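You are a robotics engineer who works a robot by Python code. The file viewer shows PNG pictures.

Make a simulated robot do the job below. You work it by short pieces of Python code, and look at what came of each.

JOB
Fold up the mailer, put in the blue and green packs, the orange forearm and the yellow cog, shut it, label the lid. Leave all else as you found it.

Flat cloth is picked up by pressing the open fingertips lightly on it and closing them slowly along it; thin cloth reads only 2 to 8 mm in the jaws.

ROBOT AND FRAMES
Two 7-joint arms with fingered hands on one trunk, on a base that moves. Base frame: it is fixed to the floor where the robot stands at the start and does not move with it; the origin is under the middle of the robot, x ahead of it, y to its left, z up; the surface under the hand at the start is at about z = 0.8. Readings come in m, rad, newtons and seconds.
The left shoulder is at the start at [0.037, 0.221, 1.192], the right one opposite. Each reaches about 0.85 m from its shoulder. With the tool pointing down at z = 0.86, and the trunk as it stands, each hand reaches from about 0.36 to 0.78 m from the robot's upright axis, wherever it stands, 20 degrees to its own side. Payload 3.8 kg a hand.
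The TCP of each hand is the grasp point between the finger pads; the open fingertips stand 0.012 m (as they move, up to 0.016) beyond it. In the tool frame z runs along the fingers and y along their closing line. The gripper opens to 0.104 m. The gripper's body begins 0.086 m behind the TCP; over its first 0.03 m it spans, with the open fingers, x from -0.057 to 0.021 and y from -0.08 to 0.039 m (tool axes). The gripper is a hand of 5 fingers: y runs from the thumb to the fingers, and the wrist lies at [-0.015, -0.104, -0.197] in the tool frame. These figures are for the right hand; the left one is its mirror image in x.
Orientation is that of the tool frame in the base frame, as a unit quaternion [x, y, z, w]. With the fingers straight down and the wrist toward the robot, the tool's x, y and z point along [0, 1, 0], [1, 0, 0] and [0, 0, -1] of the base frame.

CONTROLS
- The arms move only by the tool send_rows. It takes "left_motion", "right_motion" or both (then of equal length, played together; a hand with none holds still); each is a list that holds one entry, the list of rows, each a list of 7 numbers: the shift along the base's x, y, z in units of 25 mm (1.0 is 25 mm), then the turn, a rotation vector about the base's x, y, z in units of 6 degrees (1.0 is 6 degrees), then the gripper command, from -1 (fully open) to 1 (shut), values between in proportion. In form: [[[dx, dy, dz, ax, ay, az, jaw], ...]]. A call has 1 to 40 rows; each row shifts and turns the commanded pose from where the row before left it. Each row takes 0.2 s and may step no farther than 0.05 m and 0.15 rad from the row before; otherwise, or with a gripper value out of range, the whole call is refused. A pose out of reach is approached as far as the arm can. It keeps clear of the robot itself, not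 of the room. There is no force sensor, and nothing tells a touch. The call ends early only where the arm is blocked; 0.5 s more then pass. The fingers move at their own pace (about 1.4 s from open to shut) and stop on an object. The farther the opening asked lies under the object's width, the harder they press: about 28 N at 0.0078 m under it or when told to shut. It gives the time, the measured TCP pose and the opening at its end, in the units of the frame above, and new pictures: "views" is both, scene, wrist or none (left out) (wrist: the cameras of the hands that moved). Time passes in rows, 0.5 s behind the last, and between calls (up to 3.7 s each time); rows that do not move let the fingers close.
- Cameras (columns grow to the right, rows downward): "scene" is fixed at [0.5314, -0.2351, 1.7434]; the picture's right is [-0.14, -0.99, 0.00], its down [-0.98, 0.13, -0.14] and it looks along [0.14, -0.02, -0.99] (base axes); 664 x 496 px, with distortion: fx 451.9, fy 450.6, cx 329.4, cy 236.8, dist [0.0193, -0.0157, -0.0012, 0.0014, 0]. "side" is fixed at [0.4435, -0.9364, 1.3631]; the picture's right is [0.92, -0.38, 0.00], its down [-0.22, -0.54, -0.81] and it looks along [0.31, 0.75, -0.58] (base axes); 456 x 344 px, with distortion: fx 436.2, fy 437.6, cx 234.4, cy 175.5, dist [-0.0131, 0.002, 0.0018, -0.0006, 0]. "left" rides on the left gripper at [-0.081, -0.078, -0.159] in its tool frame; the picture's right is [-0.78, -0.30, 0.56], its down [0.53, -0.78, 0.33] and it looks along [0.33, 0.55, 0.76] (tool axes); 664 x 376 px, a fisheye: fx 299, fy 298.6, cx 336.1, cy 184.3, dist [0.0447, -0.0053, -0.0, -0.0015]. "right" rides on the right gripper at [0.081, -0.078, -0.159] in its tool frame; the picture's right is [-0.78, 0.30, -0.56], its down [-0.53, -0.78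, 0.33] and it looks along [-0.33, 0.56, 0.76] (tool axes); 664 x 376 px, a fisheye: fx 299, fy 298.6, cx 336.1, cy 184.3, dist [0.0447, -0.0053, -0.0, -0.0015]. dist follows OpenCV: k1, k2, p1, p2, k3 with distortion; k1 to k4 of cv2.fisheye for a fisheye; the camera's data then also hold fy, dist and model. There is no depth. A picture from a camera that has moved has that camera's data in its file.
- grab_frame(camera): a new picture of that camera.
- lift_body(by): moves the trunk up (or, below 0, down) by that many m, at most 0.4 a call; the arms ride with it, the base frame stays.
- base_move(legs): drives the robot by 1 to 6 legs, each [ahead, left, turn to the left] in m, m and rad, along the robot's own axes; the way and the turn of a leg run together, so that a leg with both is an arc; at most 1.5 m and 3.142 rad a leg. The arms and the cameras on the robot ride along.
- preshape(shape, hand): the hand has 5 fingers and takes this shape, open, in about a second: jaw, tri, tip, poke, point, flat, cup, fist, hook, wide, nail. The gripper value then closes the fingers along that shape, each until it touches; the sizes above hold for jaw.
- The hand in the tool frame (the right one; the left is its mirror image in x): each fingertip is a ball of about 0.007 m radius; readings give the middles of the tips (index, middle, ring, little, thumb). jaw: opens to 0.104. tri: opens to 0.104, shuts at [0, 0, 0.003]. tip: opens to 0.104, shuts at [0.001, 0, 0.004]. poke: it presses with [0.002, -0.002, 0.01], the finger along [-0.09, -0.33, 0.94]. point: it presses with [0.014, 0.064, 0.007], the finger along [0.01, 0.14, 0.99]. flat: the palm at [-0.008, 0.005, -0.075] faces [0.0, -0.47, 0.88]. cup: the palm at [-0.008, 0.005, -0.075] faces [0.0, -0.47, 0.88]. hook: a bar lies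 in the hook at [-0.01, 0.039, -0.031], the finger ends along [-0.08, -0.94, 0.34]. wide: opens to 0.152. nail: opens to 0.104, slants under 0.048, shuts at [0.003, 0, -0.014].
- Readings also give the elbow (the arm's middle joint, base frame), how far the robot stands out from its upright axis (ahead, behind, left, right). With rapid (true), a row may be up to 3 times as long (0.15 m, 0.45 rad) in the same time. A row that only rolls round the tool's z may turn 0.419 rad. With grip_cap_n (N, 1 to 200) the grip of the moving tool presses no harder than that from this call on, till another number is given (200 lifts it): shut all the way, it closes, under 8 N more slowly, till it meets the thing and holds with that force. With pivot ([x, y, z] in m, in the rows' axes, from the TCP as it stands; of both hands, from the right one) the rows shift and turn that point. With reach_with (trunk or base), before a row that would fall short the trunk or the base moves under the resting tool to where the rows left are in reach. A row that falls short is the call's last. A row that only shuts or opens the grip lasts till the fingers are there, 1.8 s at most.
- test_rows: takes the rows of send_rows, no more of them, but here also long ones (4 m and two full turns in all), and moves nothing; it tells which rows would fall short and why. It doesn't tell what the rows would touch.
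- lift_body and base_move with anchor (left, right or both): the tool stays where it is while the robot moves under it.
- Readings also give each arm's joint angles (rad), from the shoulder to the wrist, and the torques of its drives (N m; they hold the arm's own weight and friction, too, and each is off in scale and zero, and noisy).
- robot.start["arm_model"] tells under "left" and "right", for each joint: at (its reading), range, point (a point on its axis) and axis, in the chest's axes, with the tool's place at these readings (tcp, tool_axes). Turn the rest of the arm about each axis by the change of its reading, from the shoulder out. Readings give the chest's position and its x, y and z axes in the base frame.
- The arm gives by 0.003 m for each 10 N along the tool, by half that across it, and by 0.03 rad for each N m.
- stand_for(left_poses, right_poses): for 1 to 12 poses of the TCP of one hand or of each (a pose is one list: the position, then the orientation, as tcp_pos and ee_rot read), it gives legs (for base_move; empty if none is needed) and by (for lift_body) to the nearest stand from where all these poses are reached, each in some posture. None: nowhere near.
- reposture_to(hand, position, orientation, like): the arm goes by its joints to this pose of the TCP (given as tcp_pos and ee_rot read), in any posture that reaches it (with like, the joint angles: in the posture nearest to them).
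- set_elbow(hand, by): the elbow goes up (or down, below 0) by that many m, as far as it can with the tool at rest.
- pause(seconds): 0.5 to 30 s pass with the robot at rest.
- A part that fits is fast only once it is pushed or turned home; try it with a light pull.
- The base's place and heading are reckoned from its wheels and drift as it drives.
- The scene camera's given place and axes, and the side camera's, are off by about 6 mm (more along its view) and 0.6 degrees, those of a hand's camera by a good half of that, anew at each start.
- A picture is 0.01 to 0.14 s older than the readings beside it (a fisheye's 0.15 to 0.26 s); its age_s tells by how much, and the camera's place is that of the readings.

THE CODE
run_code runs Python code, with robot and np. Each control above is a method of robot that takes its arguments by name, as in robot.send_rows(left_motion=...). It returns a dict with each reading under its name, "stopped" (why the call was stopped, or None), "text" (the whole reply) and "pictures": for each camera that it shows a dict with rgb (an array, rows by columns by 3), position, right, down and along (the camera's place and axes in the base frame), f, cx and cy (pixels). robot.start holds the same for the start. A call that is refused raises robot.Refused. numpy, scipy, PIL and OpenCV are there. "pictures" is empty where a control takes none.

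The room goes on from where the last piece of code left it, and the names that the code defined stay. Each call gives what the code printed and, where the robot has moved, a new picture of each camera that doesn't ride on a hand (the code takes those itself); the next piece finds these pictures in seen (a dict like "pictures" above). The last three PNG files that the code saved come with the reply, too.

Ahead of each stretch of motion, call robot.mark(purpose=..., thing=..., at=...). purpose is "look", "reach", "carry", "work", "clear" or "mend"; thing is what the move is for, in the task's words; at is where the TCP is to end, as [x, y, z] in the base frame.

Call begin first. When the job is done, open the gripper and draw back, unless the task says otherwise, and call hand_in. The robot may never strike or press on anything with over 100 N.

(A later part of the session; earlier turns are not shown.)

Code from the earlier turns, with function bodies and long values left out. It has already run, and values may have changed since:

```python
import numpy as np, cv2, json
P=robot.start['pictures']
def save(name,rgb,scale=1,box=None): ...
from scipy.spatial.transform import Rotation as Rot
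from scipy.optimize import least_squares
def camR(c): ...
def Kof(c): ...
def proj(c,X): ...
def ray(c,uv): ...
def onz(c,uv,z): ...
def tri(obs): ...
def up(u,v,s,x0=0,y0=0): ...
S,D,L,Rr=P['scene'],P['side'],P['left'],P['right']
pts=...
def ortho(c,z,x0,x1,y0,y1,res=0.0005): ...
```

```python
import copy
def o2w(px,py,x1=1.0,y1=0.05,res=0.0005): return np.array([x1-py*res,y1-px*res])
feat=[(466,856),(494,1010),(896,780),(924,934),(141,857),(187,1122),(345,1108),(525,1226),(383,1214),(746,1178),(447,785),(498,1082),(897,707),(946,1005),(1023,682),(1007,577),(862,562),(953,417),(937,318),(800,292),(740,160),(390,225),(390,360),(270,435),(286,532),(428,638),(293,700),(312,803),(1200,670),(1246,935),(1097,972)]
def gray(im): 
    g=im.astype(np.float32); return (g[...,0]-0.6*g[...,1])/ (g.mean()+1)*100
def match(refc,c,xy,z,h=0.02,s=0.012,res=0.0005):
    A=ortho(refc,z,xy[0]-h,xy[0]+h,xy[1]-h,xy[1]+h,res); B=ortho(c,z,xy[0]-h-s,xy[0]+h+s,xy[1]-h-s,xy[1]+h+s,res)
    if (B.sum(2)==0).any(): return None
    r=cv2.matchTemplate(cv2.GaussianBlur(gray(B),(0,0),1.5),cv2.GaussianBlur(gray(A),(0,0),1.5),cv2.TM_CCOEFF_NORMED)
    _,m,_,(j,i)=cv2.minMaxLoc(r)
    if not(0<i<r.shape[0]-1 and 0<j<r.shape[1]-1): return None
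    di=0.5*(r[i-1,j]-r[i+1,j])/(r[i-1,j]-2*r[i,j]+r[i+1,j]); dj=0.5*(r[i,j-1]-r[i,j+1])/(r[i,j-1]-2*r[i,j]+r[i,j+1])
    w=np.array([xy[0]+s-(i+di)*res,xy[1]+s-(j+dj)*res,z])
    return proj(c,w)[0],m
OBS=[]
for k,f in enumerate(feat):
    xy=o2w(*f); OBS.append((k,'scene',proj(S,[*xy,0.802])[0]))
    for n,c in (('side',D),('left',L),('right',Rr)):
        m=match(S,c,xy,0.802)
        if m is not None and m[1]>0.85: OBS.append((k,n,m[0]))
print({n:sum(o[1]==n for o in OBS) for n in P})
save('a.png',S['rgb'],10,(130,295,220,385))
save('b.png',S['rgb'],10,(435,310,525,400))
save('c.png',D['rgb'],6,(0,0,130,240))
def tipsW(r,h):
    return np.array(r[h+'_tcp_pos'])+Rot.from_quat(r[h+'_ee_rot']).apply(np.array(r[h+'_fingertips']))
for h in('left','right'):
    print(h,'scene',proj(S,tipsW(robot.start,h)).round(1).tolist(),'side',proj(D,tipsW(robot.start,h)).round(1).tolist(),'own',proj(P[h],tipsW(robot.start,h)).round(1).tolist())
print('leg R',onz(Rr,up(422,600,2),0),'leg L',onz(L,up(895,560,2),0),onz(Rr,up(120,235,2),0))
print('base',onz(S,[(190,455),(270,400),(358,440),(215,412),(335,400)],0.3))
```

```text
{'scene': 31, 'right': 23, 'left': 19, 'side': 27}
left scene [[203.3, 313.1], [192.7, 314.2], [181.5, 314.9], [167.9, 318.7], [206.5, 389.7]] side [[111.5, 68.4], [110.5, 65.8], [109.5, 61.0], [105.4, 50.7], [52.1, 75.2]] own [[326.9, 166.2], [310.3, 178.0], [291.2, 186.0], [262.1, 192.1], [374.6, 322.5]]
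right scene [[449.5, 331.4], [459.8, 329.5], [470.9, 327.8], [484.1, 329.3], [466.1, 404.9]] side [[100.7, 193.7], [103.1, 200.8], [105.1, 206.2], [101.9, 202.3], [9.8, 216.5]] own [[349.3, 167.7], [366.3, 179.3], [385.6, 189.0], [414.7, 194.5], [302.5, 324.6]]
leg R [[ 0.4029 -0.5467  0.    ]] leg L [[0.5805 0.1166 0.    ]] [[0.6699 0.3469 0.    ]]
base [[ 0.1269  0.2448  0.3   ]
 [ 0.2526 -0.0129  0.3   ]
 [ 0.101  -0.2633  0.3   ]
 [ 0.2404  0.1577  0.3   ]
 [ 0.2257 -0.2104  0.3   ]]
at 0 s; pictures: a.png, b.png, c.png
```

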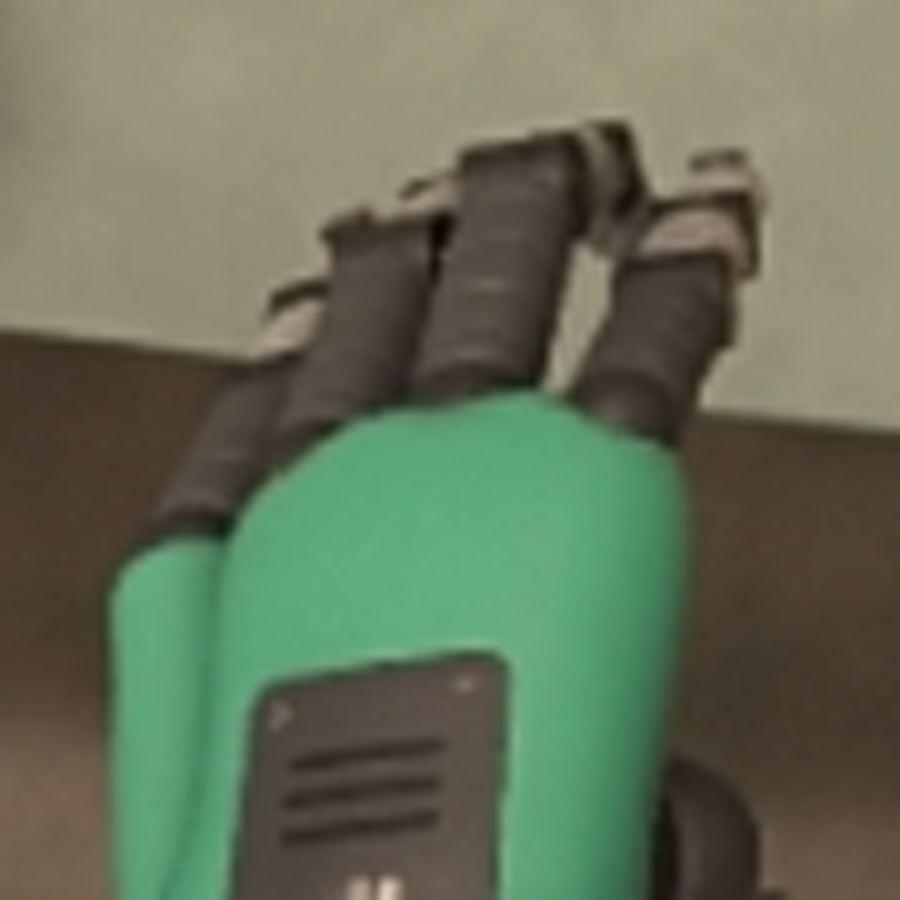

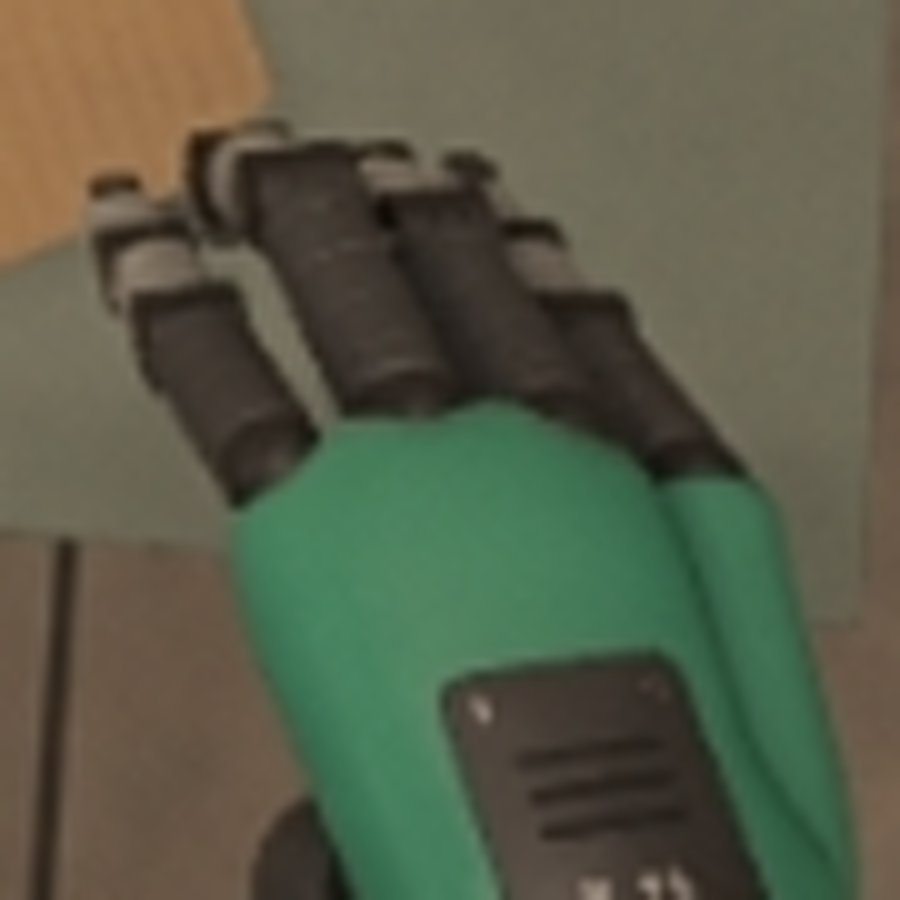

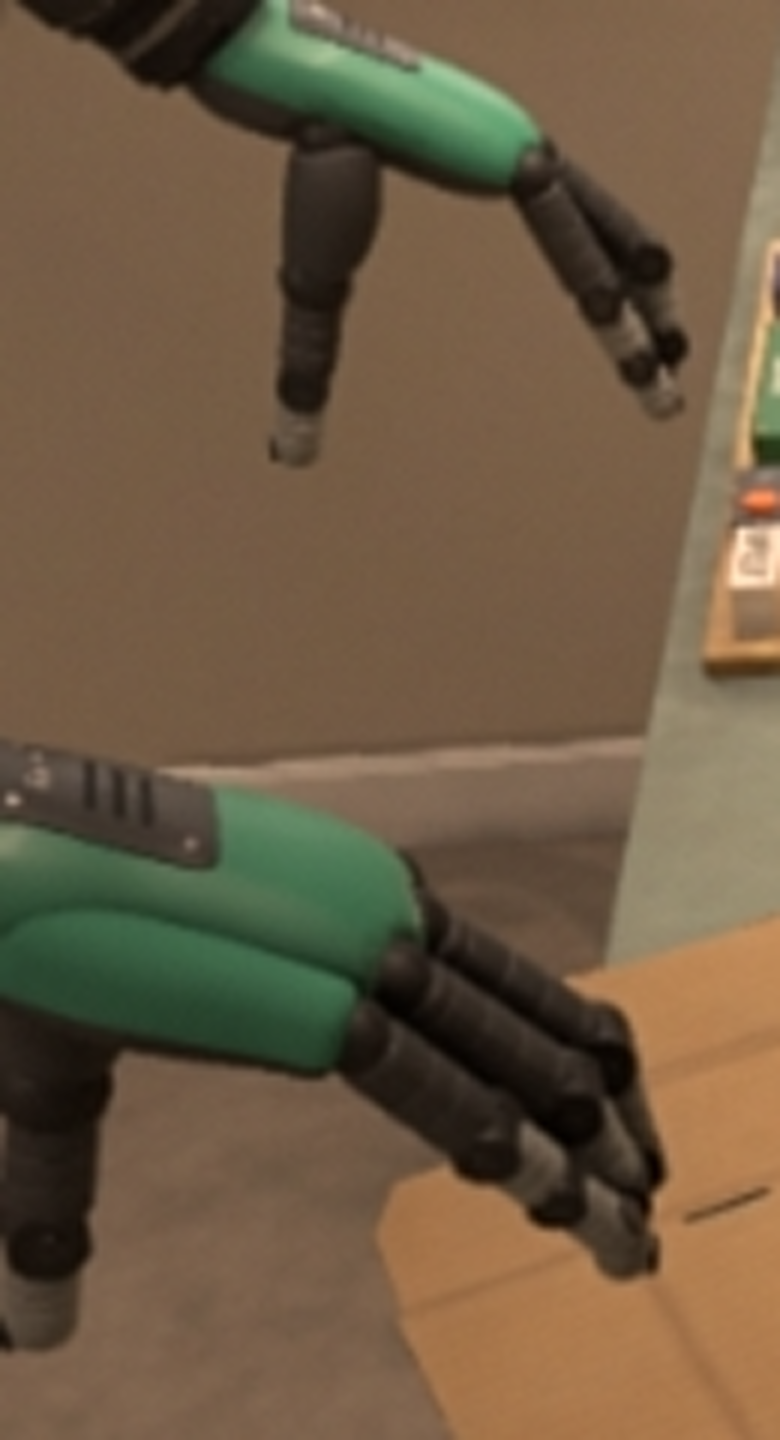

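```python
def corr(c,x):
    c=dict(c); Rm=camR(c); U,_,Vt=np.linalg.svd(Rm); Rm=U@Vt
    c['position']=np.array(c['position'])+x[:3]@Rm
    Rn=Rot.from_rotvec(x[3:6]).as_matrix().T@Rm
    c['right'],c['down'],c['along']=Rn; return c
tl,tr=tipsW(robot.start,'left'),tipsW(robot.start,'right')
KN=[('side',tl[4],up(296,443,6)),('side',tl[0],up(660,398,6)),('side',tr[4],up(42,1312,6)),('scene',tl[0],up(725,185,10,130,295)),('scene',tr[0],up(120,208,10,435,310)),
('left',tl[4],up(753,640,2)),('left',tl[0],up(655,327,2)),('right',tr[4],up(597,652,2)),('right',tr[0],up(692,333,2))]
names=['scene','side','left','right']; nF=len(feat)
def res(x):
    C={n:corr(P[n],x[6*i:6*i+6]) for i,n in enumerate(names)}
    z=x[24]; XY=x[25:].reshape(-1,2); r=[]
    for k,n,uv in OBS: r+=list((proj(C[n],[*XY[k],z])[0]-uv)/0.4)
    for n,X,uv in KN: r+=list((proj(C[n],X)[0]-np.array(uv))/(1.0 if n in('scene','side') else 2.5))
    for i,n in enumerate(names):
        s=1 if i<2 else 0.55
        r+=list(x[6*i:6*i+3]/(np.array([.004,.004,.007])*s))+list(x[6*i+3:6*i+6]/(0.007*s))
    return np.array(r)
x0=np.r_[np.zeros(24),0.802,np.array([o2w(*f) for f in feat]).ravel()]
sol=least_squares(res,x0,loss='soft_l1')
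CX={n:sol.x[6*i:6*i+6] for i,n in enumerate(names)}
print(CX,'z',sol.x[24],'rms',np.sqrt(np.mean(res(sol.x)**2)))
cov=np.linalg.inv(sol.jac.T@sol.jac); print('sd z',np.sqrt(cov[24,24]),np.sqrt(np.diag(cov)[25:29]))
XY=sol.x[25:].reshape(-1,2); ZT=sol.x[24]
cen=XY[:4].mean(0); dv=(XY[0]+XY[1]-XY[2]-XY[3]); yaw=np.arctan2(-dv[0],dv[1]); print(cen,np.degrees(yaw),np.linalg.norm(dv)/2)
def cam(c,n): return corr(c,CX[n])
def orthoB(c,z,cen,yaw,u0,u1,v0,v1,res=0.0005,grid=0.0):
    us=np.arange(u1,u0,-res); vs=np.arange(v1,v0,-res); U,V=np.meshgrid(us,vs,indexing='ij')
    X=cen[0]+U*np.cos(yaw)-V*np.sin(yaw); Y=cen[1]+U*np.sin(yaw)+V*np.cos(yaw)
    uv=proj(c,np.c_[X.ravel(),Y.ravel(),np.full(X.size,z)]).astype(np.float32)
    im=cv2.remap(c['rgb'],uv[:,0].reshape(X.shape),uv[:,1].reshape(X.shape),cv2.INTER_CUBIC)
    if grid:
        for u in np.arange(np.ceil(u0/grid)*grid,u1,grid):
            for v in np.arange(np.ceil(v0/grid)*grid,v1,grid):
                cv2.drawMarker(im,(int(round((v1-v)/res)),int(round((u1-u)/res))),(255,0,255) if abs(u)>1e-6 and abs(v)>1e-6 else (0,0,255),cv2.MARKER_CROSS,7,1)
    return im
save('a.png',orthoB(cam(S,'scene'),ZT,cen,yaw,-0.2,0.5,-0.35,0.35,0.0005,0.05))
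save('b.png',orthoB(cam(L,'left'),ZT,cen,yaw,-0.17,0.17,0.05,0.30,0.00025,0.05))
```

```text
{'scene': array([-0.0008,  0.0011, -0.0011,  0.0026,  0.0053, -0.0002]), 'side': array([-0.0033, -0.0019,  0.012 , -0.0033,  0.0026,  0.0011]), 'left': array([-0.0009,  0.0024, -0.0023,  0.0022, -0.0005,  0.0041]), 'right': array([0.002 , 0.0012, 0.0039, 0.0008, 0.0029, 0.0002])} z 0.8012081111571328 rms 0.4408072559752092
sd z 0.0016761251372500441 [0.0012 0.001  0.001  0.0009]
[ 0.5532 -0.3021] 9.963897385122783 0.21868136114940512
at 0 s; pictures: a.png, b.png
```

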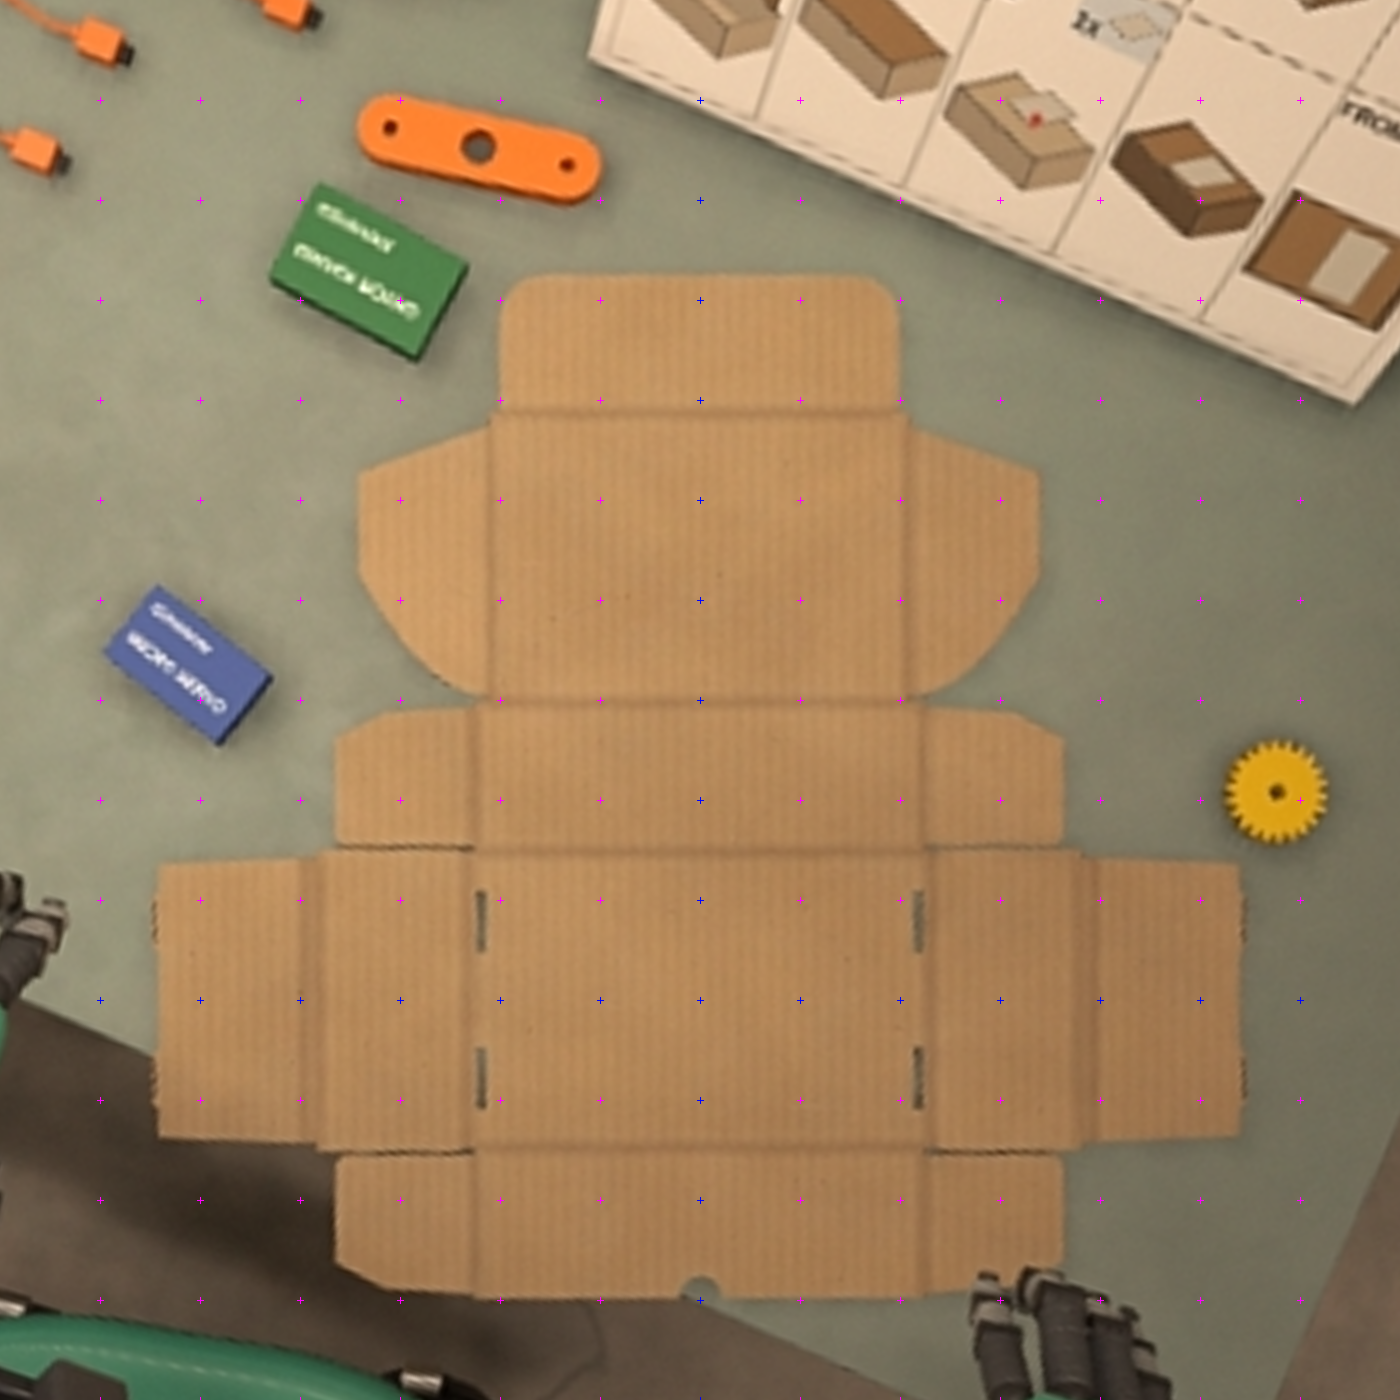

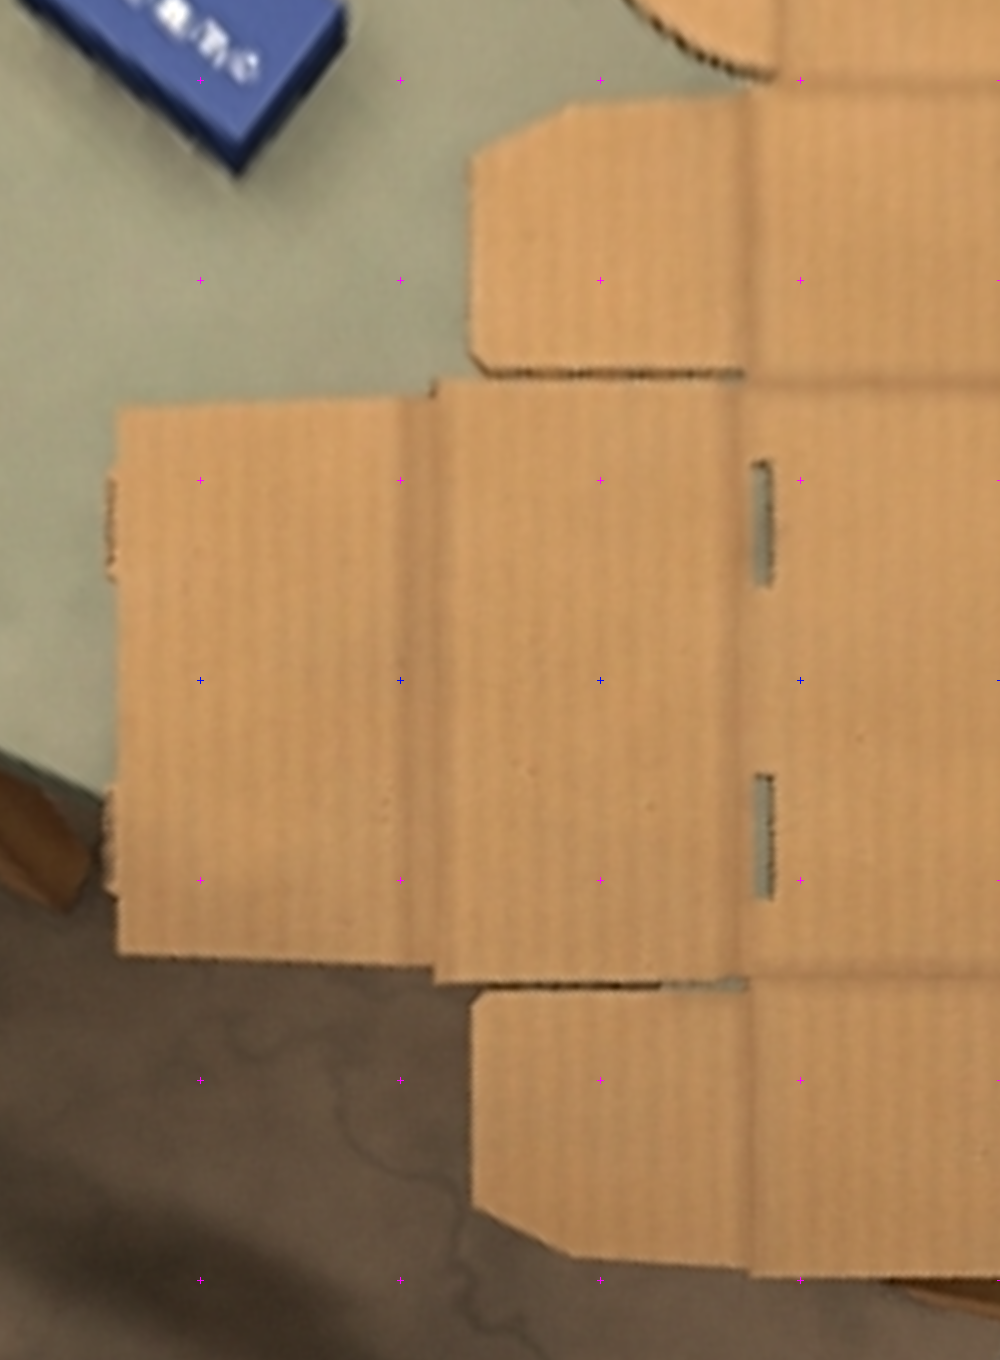

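```python
Dc=cam(D,'side')
def tool_of(r,h): return np.array(r[h+'_tcp_pos']),Rot.from_quat(r[h+'_ee_rot'])
p,Rq=tool_of(robot.start,'left')
def onplane(c,uv,p0,n):
    d=ray(c,uv)[0]; t=(p0-c['position'])@n/(d@n); return c['position']+t*d
for nm,uv,xo in [('iMCP',(535,168),-0.014),('iPIP',(598,302),-0.010),('iDIP',(637,370),-0.007),('itip',(660,398),-0.006),('mPIP',(650,265),0.011),('mDIP',(675,345),0.011),('tbase',(335,150),-0.005),('tMP',(315,282),-0.003),('tIP',(303,380),0),('ttip',(296,443),0),('wristlow',(160,85),0)]:
    X=onplane(Dc,up(*uv,6),p+Rq.apply([xo,0,0]),Rq.apply([1,0,0])); print(nm,Rq.inv().apply(X-p))
AM=robot.start['arm_model']
def fk(h,q,allp=False):
    m=AM[h]; Rm=np.eye(3); t=np.zeros(3); pts=[];axs=[]
    for i in range(7):
        a=np.array(m['axis'][i]); a=a/np.linalg.norm(a); p0=np.array(m['point'][i])
        pts.append(Rm@p0+t); axs.append(Rm@a)
        Ri=Rot.from_rotvec(a*(q[i]-m['at'][i])).as_matrix()
        t=t+Rm@(p0-Ri@p0); Rm=Rm@Ri
    pos=Rm@np.array(m['tcp'])+t; Ro=Rm@np.array(m['tool_axes']).T
    return (pos,Ro,np.array(pts),np.array(axs)) if allp else (pos,Ro)
def ik(h,pos,Ro,q0,chest,it=150,w0=0.0,qref=None):
    cp,cR=chest; pc=cR.T@(np.array(pos)-cp); Rc=cR.T@Ro
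    q=np.array(q0,float); rg=np.array(AM[h]['range']); lo,hi=rg[:,0]+0.03,rg[:,1]-0.03; mid=rg.mean(1) if qref is None else np.array(qref)
    for k in range(it):
        p,Rm,pts,axs=fk(h,q,True); e=np.r_[pc-p,0.3*Rot.from_matrix(Rc@Rm.T).as_rotvec()]
        J=np.r_[np.cross(axs,p-pts).T,0.3*axs.T]
        free=np.ones(7,bool)
        for _ in range(2):
            Jf=J*free; Jp=Jf.T@np.linalg.inv(Jf@Jf.T+1e-4*np.eye(6)); dq=Jp@e
            if w0 and k<it-15: dq+=(np.diag(free*1.)-Jp@Jf)@(w0*(mid-q)/(hi-lo)**2*10)
            bad=((q<=lo+1e-6)&(dq<0))|((q>=hi-1e-6)&(dq>0))
            if not bad.any(): break
            free&=~bad
        n=np.abs(dq).max()
        q=np.clip(q+dq*min(1,0.3/max(n,1e-9)),lo,hi)
        if np.linalg.norm(e)<1e-4 and n<1e-3: break
    p,Rm,pts,axs=fk(h,q,True); e=np.r_[pc-p,0.3*Rot.from_matrix(Rc@Rm.T).as_rotvec()]
    return q,np.linalg.norm(e),cp+pts@cR.T
def chest_of(r): return np.array(r['chest position']),np.array(r['chest axes']).T
R0=np.array([[0,1,0],[1,0,0],[0,0,-1.]]).T
def Rz(a): return Rot.from_euler('z',a,degrees=True).as_matrix()
def Ry(a): return Rot.from_euler('y',a,degrees=True).as_matrix()
def Rx(a): return Rot.from_euler('x',a,degrees=True).as_matrix()
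def ori(yaw,pitch=0,roll=0):  # pitch>0: tool z tilts toward the fingers' side (forward); roll>0: tool z tilts to the left
    return Rz(yaw)@Rx(roll)@Ry(-pitch)@R0
ch=chest_of(robot.start); qs=robot.start['right_joint angles']
for d in (0.5,):
  for (u,v,w) in [(-0.15,-0.08,0),(0,0,0),(0,0.1,0),(0,-0.11,0.04),(0,-0.28,0),(0.13,-0.19,0),(0.29,-0.1,0),(0.1,-0.12,0.2),(0.05,0,0.28)]:
    s=''
    for yw,pt in [(0,0),(0,45),(45,0),(90,0),(90,30),(90,-20),(135,0),(180,0),(-45,0),(-90,0)]:
        q,e,pts=ik('right',[d+u,v,0.81+w],ori(yw,pt),qs,ch,w0=0.05)
        rg=np.array(AM['right']['range']); mg=np.minimum(q-rg[:,0],rg[:,1]-q).min()
        s+=f' ({yw},{pt}):'+('%.2f'%mg if e<2e-3 else '  - ')
    print((u,v,w),s)
```

```text
iMCP [-0.014   0.0302 -0.0811]
iPIP [-0.01    0.0423 -0.0345]
iDIP [-0.007   0.0513 -0.0087]
itip [-0.006   0.0573  0.0025]
mPIP [ 0.011   0.0633 -0.0375]
mDIP [ 0.011   0.0671 -0.0089]
tbase [-0.005  -0.0278 -0.0911]
tMP [-0.003  -0.0428 -0.0506]
tIP [ 0.     -0.0536 -0.0185]
ttip [ 0.     -0.0606  0.0021]
wristlow [ 0.     -0.0728 -0.1146]
(-0.15, -0.08, 0)  (0,0):0.20 (0,45):0.39 (45,0):0.24 (90,0):0.48 (90,30):0.67 (90,-20):0.49 (135,0):0.51 (180,0):0.15 (-45,0):0.03 (-90,0):  - 
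(0, 0, 0)  (0,0):0.58 (0,45):0.70 (45,0):0.84 (90,0):0.78 (90,30):0.79 (90,-20):0.61 (135,0):0.31 (180,0):  -  (-45,0):0.15 (-90,0):0.03
(0, 0.1, 0)  (0,0):0.42 (0,45):0.43 (45,0):0.62 (90,0):0.51 (90,30):0.58 (90,-20):0.31 (135,0):  -  (180,0):  -  (-45,0):0.08 (-90,0):  - 
(0, -0.11, 0.04)  (0,0):0.56 (0,45):0.51 (45,0):0.68 (90,0):0.70 (90,30):0.71 (90,-20):0.54 (135,0):0.23 (180,0):0.03 (-45,0):0.09 (-90,0):0.03
(0, -0.28, 0)  (0,0):0.61 (0,45):0.61 (45,0):0.85 (90,0):0.58 (90,30):0.28 (90,-20):0.55 (135,0):0.11 (180,0):0.03 (-45,0):0.42 (-90,0):0.03
(0.13, -0.19, 0)  (0,0):0.92 (0,45):0.81 (45,0):0.91 (90,0):  -  (90,30):  -  (90,-20):  -  (135,0):  -  (180,0):  -  (-45,0):0.51 (-90,0):0.26
(0.29, -0.1, 0)  (0,0):  -  (0,45):  -  (45,0):  -  (90,0):  -  (90,30):  -  (90,-20):  -  (135,0):  -  (180,0):  -  (-45,0):  -  (-90,0):  - 
(0.1, -0.12, 0.2)  (0,0):0.46 (0,45):0.48 (45,0):0.69 (90,0):0.37 (90,30):0.42 (90,-20):0.26 (135,0):  -  (180,0):  -  (-45,0):0.03 (-90,0):0.03
(0.05, 0, 0.28)  (0,0):  -  (0,45):0.43 (45,0):  -  (90,0):0.41 (90,30):0.69 (90,-20):0.20 (135,0):0.03 (180,0):  -  (-45,0):  -  (-90,0):  -
at 0 s; pictures: none, as the robot has not moved
```

```python
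Sc,Lc,Rc=cam(S,'scene'),cam(L,'left'),cam(Rr,'right')
print('rollers R',tri([(Rc,up(211,657,2)),(Sc,(355,410))]),tri([(Rc,up(170,592,2)),(Sc,(322,397))]))
for z in (0.05,0.12): print(z,onz(Rc,[up(211,657,2),up(170,592,2),up(182,722,2)],z))
for z in (0.25,0.35): print(z,onz(Rc,[up(183,660,2),up(150,580,2),up(160,740,2),up(0,460,2)],z))
print('foot',onz(Rc,[up(417,608,2),up(428,593,2),up(440,622,2)],0))
print('edge',onz(Sc,[(0,313),(150,329),(230,338),(380,357),(440,364),(520,372),(538,40)],0.80))
save('a.png',Rr['rgb'],5,(0,200,380,376))
save('b.png',S['rgb'],5,(150,370,450,496))
```

```text
rollers R (array([ 0.1697, -0.2767,  0.2129]), [array([-0.2,  0.1]), array([ 0.1, -0.2])]) (array([ 0.2122, -0.1739,  0.1505]), [array([-0.2,  0.1]), array([ 0.1, -0.2])])
0.05 [[ 0.1444 -0.2643  0.05  ]
 [ 0.2022 -0.1567  0.05  ]
 [ 0.0213 -0.2647  0.05  ]]
0.12 [[ 0.1555 -0.2698  0.12  ]
 [ 0.2096 -0.169   0.12  ]
 [ 0.0402 -0.2701  0.12  ]]
0.25 [[ 0.1525 -0.2478  0.25  ]
 [ 0.2219 -0.16    0.25  ]
 [ 0.0364 -0.2626  0.25  ]
 [ 0.2252  0.1212  0.25  ]]
0.35 [[ 0.1709 -0.2592  0.35  ]
 [ 0.2327 -0.1811  0.35  ]
 [ 0.0678 -0.2723  0.35  ]
 [ 0.2355  0.0688  0.35  ]]
foot [[ 0.3894 -0.55    0.    ]
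 [ 0.424  -0.5568  0.    ]
 [ 0.3848 -0.6     0.    ]]
edge [[ 0.5962  0.4328  0.8   ]
 [ 0.5224  0.1322  0.8   ]
 [ 0.4821 -0.0276  0.8   ]
 [ 0.403  -0.3255  0.8   ]
 [ 0.3729 -0.4438  0.8   ]
 [ 0.3358 -0.6009  0.8   ]
 [ 1.0406 -0.7797  0.8   ]]
at 0 s; pictures: a.png, b.png
```

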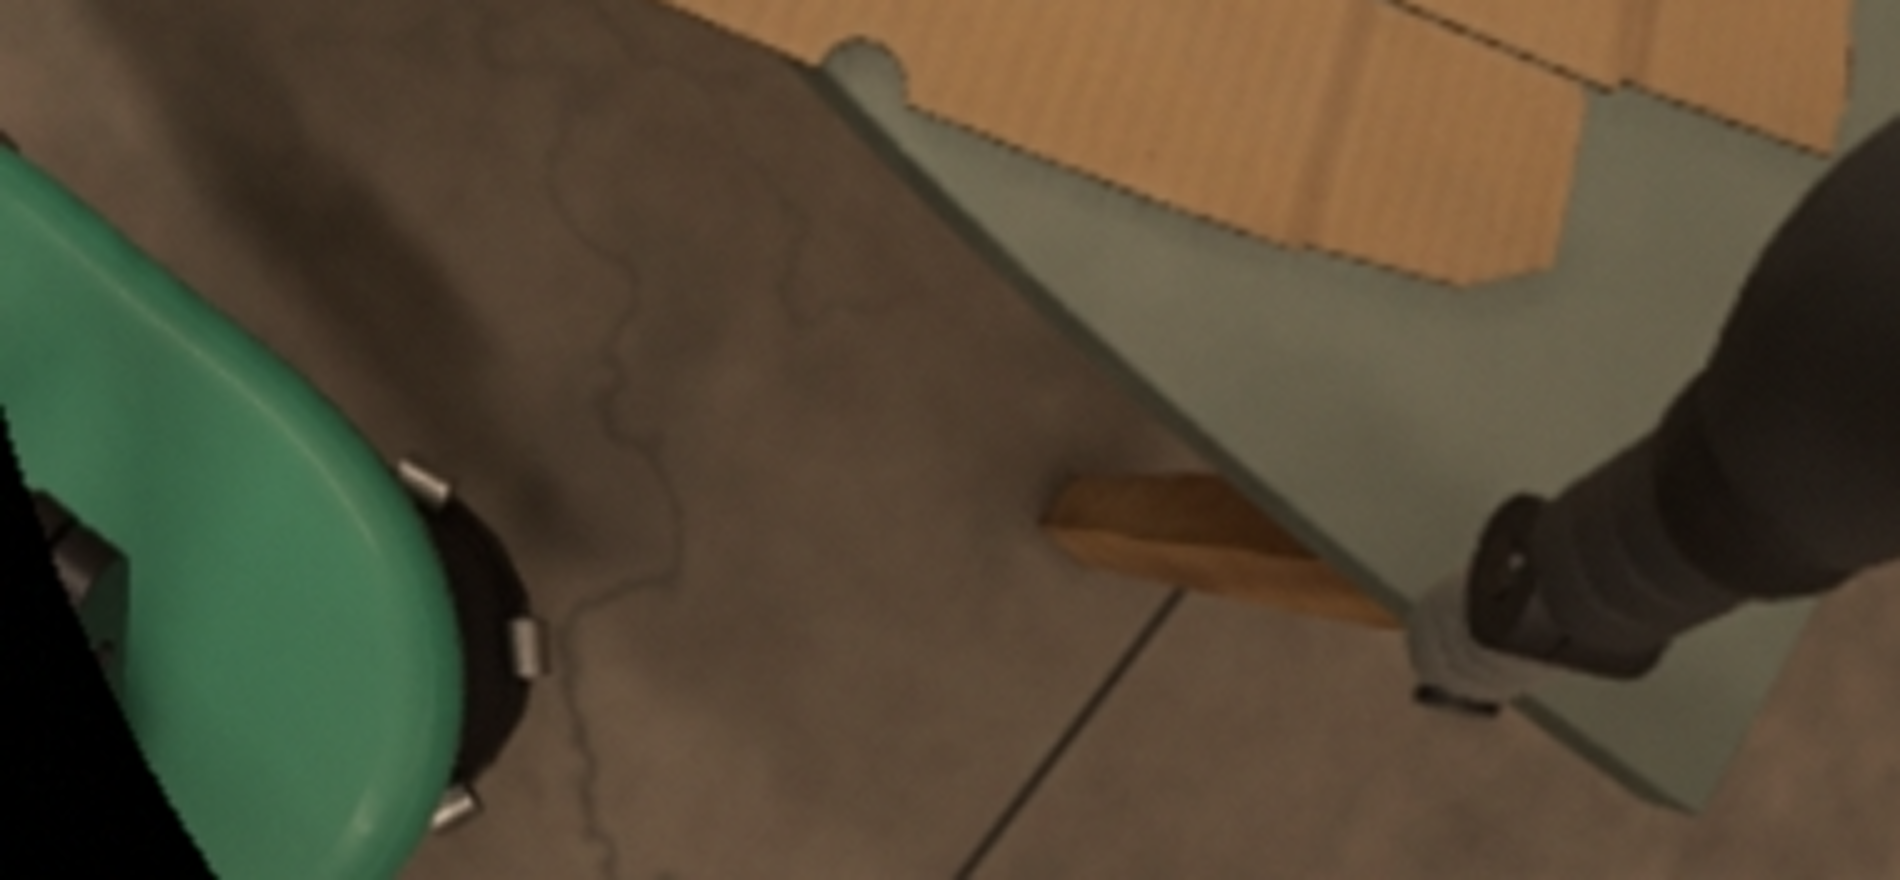

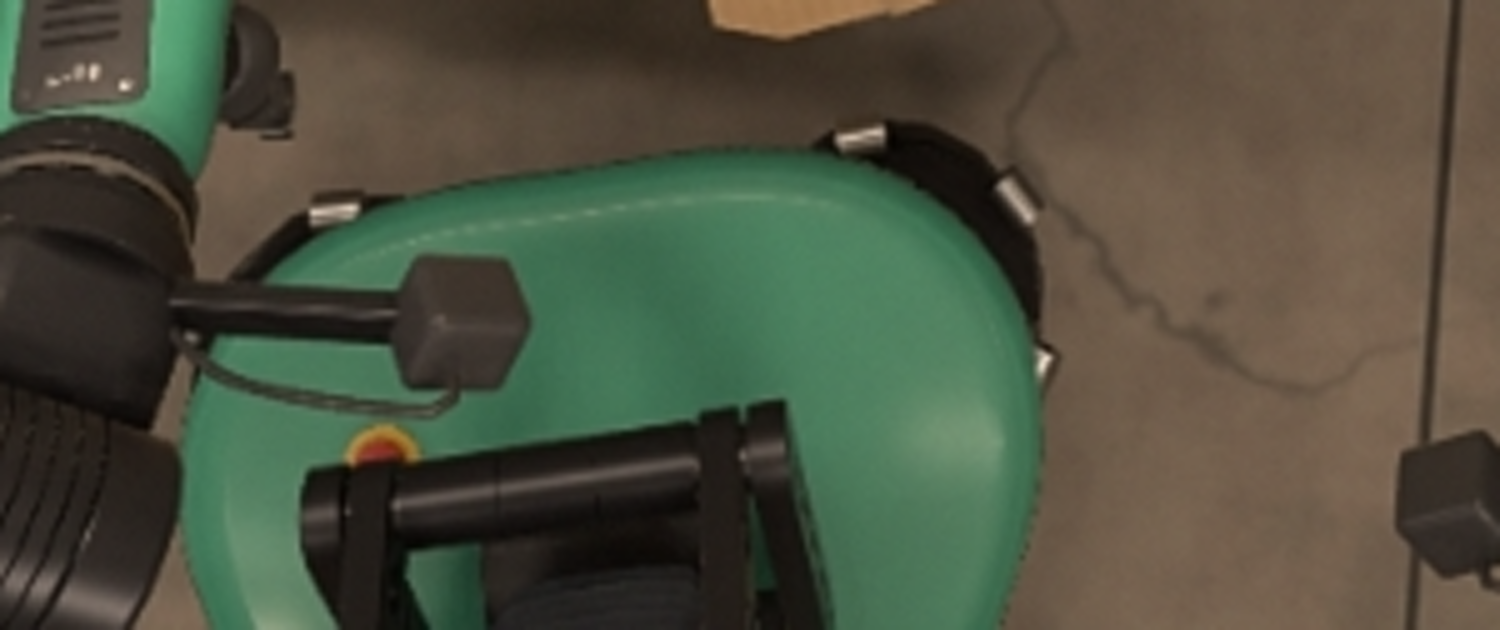

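```python
def leg_to(r,x,y,hd):
    x0,y0,h0=r['robot x, y, heading']; th=hd-h0
    d=np.array([[np.cos(h0),np.sin(h0)],[-np.sin(h0),np.cos(h0)]])@np.array([x-x0,y-y0])
    if abs(th)>1e-4:
        A=np.array([[np.sin(th),-(1-np.cos(th))],[1-np.cos(th),np.sin(th)]])/th; d=np.linalg.solve(A,d)
    return [float(d[0]),float(d[1]),float(th)]
cen0,yaw0=cen.copy(),yaw
tx,ty=cen-0.48*np.array([np.cos(yaw),np.sin(yaw)])
lg=leg_to(robot.start,tx,ty,yaw); print(tx,ty,lg)
robot.mark(purpose='reach',thing='mailer',at=[0.545,-0.74,0.99])
r=robot.base_move(legs=[lg]); print(r['text'])
fl=robot.grab_frame(camera='left'); fr=robot.grab_frame(camera='right')
print(fl.keys(), fl['text'])
save('a.png',fl['pictures']['left']['rgb'],2); save('b.png',fr['pictures']['right']['rgb'],2)
```

```text
0.08040395095052622 -0.38519189615330685 [0.0448279918462648, -0.3901131329479111, 0.16890281570124602]
time: 3.0
left_tcp_pos: [0.5531, -0.3241, 1.0222]
left_ee_rot: [0.642, 0.767, 0.0, 0.0]
left_grip_width: 0.1037
left_shape: jaw
left_fingertips: [[-0.0059, 0.0581, 0.0037], [0.0111, 0.0587, 0.0042], [0.0273, 0.0599, -0.0003], [0.0426, 0.0568, -0.0184], [0.0001, -0.0591, 0.0022]]
left_joint angles: [0.841, -0.026, -0.71, 1.899, 0.051, -1.993, 0.73]
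left_joint torques: [12.61, -2.38, 3.08, 3.61, -0.57, 0.52, 0.15]
left_elbow: [0.2918, -0.1444, 0.9953]
right_tcp_pos: [0.5426, -0.7318, 0.9946]
right_ee_rot: [0.642, 0.767, 0.0, 0.0]
right_grip_width: 0.1037
right_shape: jaw
right_fingertips: [[0.006, 0.0582, 0.0033], [-0.0111, 0.0589, 0.0034], [-0.0285, 0.0596, -0.0001], [-0.0431, 0.0564, -0.0187], [0.0003, -0.0585, 0.0019]]
right_joint angles: [0.597, 2.119, -0.784, 2.196, 1.592, -0.52, 0.415]
right_joint torques: [4.07, 13.92, 5.99, -1.84, -0.32, 0.64, 0.01]
right_elbow: [0.1518, -0.8569, 1.3208]
trunk travel left (down, up): [-0.268, 0.189]
robot x, y, heading: [0.0794, -0.3793, 0.178]
stands out: [0.554, 0.343, 0.329, 0.549]
chest position: [0.0756, -0.3805, 1.1955]
chest axes: [[0.9801, 0.1742, -0.0948], [-0.1751, 0.9846, -0.0013], [0.0931, 0.0179, 0.9955]]
dict_keys(['stopped', 'text', 'taken', 'pictures']) taken
at 3 s; pictures: scene, side, a.png, b.png
```

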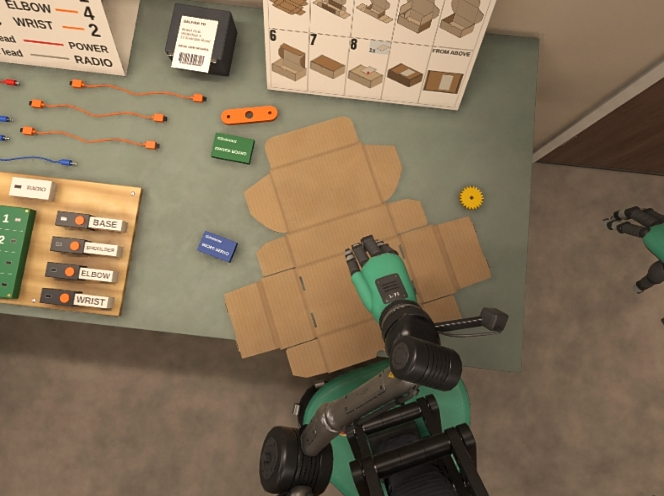

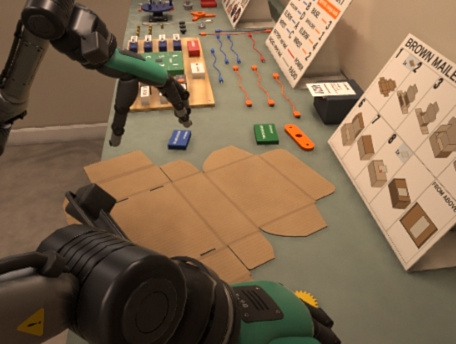

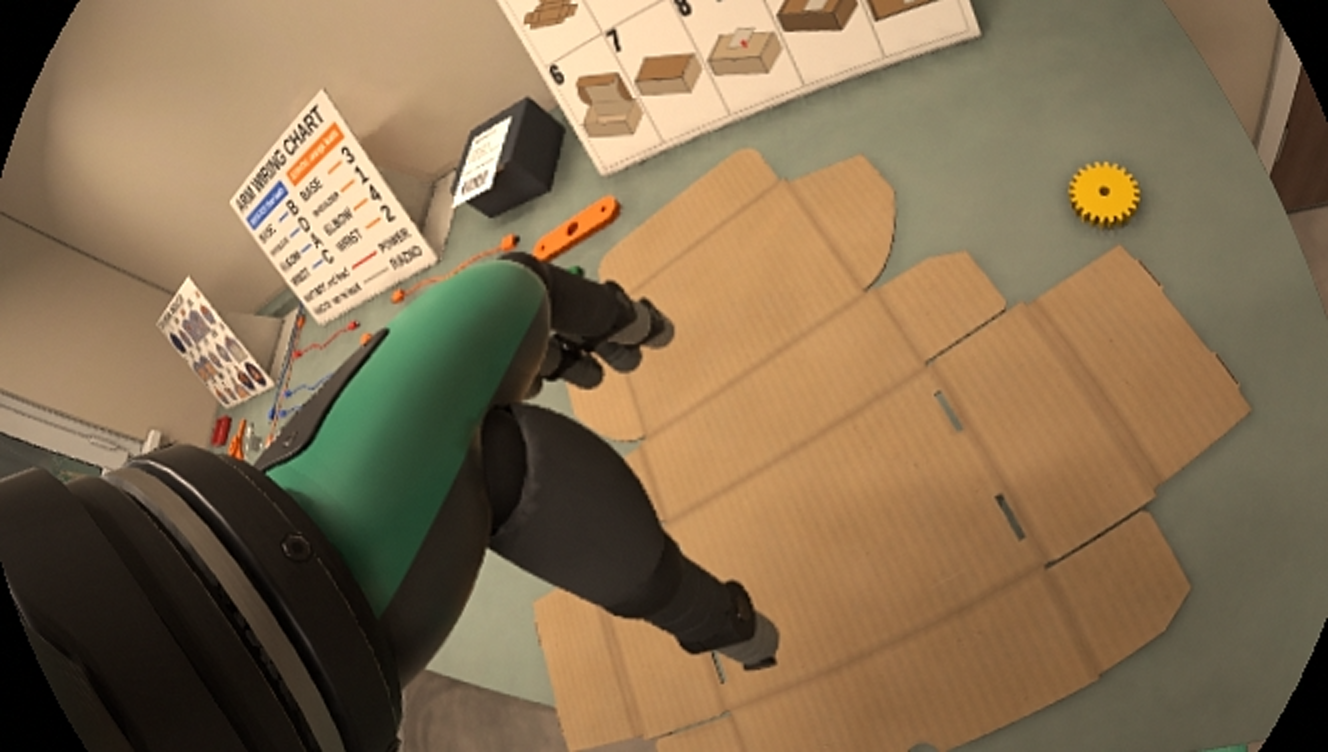

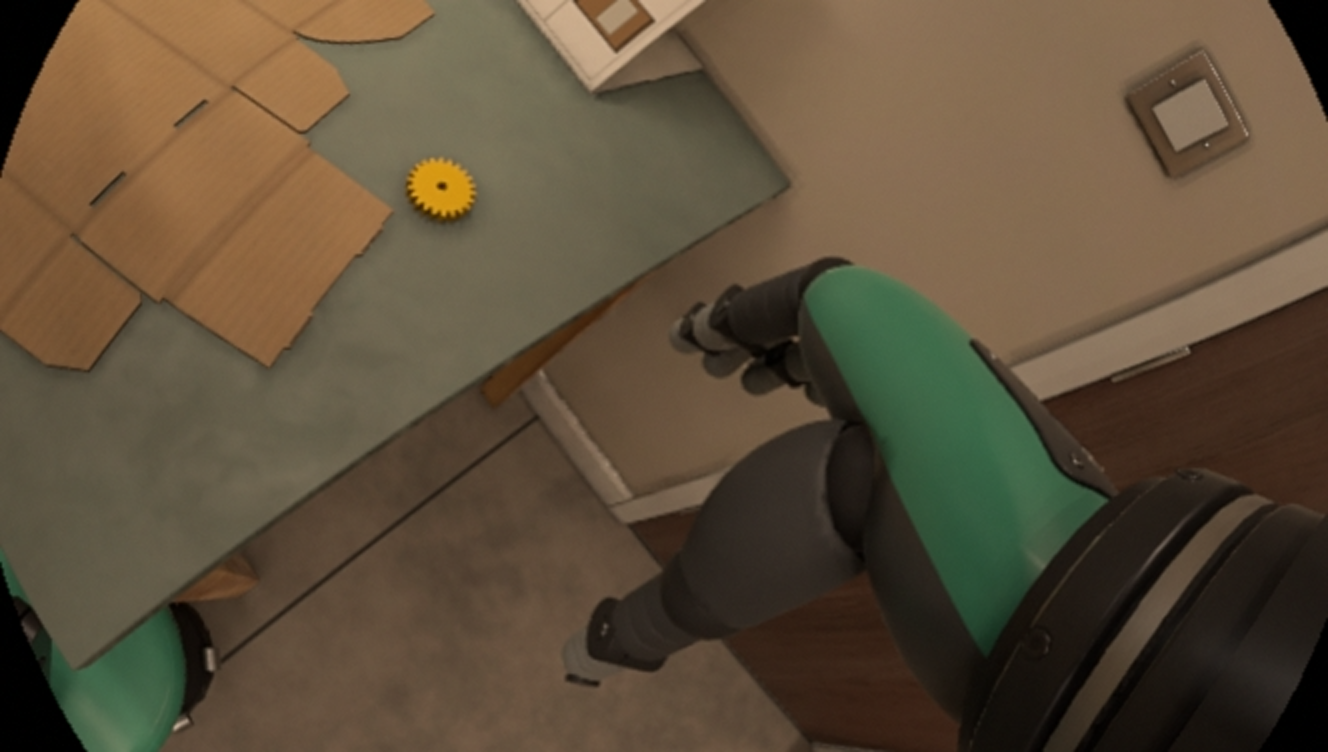

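```python
last=r
L1,R1=fl['pictures']['left'],fr['pictures']['right']
OBS1=[]
for k in range(nF):
    for n,c in (('left',cam(L1,'left')),('right',cam(R1,'right'))):
        m=match(Sc,c,XY[k],ZT)
        if m is not None and m[1]>0.88: OBS1.append((k,n,m[0]))
print([(k,n) for k,n,_ in OBS1])
piv=np.array([0.55,-0.3,0.8])
def moved(c,o):   # camera given in reported frame -> world
    c=dict(c); M=Rot.from_rotvec([0,0,o[2]]).as_matrix()
    c['position']=M@(c['position']-piv)+piv+np.array([o[0],o[1],0])
    for k in('right','down','along'): c[k]=M@c[k]
    return c
def unmoved(c,o):
    c=dict(c); M=Rot.from_rotvec([0,0,-o[2]]).as_matrix()
    c['position']=M@(c['position']-piv-np.array([o[0],o[1],0]))+piv
    for k in('right','down','along'): c[k]=M@c[k]
    return c
P1={'left':L1,'right':R1}
def res2(x):
    r=list(res(x[:-3])); o=x[-3:]; z=x[24]; XYp=x[25:-3].reshape(-1,2)
    C={n:moved(corr(P1[n],x[6*i:6*i+6]),o) for i,n in enumerate(names) if n in P1}
    for k,n,uv in OBS1: r+=list((proj(C[n],[*XYp[k],z])[0]-uv)/0.5)
    return np.array(r)
sol2=least_squares(res2,np.r_[sol.x,0,0,0],loss='soft_l1')
CX={n:sol2.x[6*i:6*i+6] for i,n in enumerate(names)}; ODO=sol2.x[-3:]
print(CX,'z',sol2.x[24],'odo',ODO,'rms',np.sqrt(np.mean(res2(sol2.x)**2)))
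cov=np.linalg.inv(sol2.jac.T@sol2.jac); print('sd z',np.sqrt(cov[24,24]))
XYw=sol2.x[25:-3].reshape(-1,2); ZT=sol2.x[24]
def w2r(X): 
    return Rot.from_rotvec([0,0,-ODO[2]]).apply(np.array(X)-piv-np.array([ODO[0],ODO[1],0]))+piv
XY=w2r(np.c_[XYw,np.full(nF,ZT)])[:,:2]
cen=XY[:4].mean(0); dv=(XY[0]+XY[1]-XY[2]-XY[3]); yaw=np.arctan2(-dv[0],dv[1]); print(cen,np.degrees(yaw))
def cam(c,n): 
    c=corr(c,CX[n]); return unmoved(c,ODO) if n in('scene','side') else c
save('a.png',orthoB(cam(L1,'left'),ZT,cen,yaw,-0.17,0.38,-0.33,0.1,0.0004,0.05))
save('b.png',R1['rgb'],7,(0,20,250,200))
```

```text
[(2, 'left'), (2, 'right'), (3, 'left'), (3, 'right'), (4, 'left'), (12, 'left'), (12, 'right'), (13, 'left'), (13, 'right'), (14, 'left'), (14, 'right'), (15, 'left'), (15, 'right'), (16, 'left'), (16, 'right'), (17, 'left'), (17, 'right'), (18, 'left'), (19, 'left'), (20, 'left'), (21, 'left'), (24, 'left'), (25, 'left'), (28, 'left'), (28, 'right'), (29, 'left'), (29, 'right'), (30, 'left'), (30, 'right')]
{'scene': array([-0.0009,  0.0016, -0.0017,  0.0037,  0.0053, -0.0001]), 'side': array([-0.0026, -0.0028,  0.0107, -0.0045,  0.0025,  0.0009]), 'left': array([-0.0006,  0.0028, -0.0018,  0.0033, -0.0012,  0.0034]), 'right': array([0.0021, 0.0012, 0.0037, 0.0009, 0.0025, 0.0005])} z 0.8006811347579471 odo [ 0.0001 -0.0056 -0.0038] rms 0.5655517630382271
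sd z 0.0016094414926185168
[ 0.5534 -0.2964] 10.160939429700408
at 3 s; pictures: a.png, b.png
```

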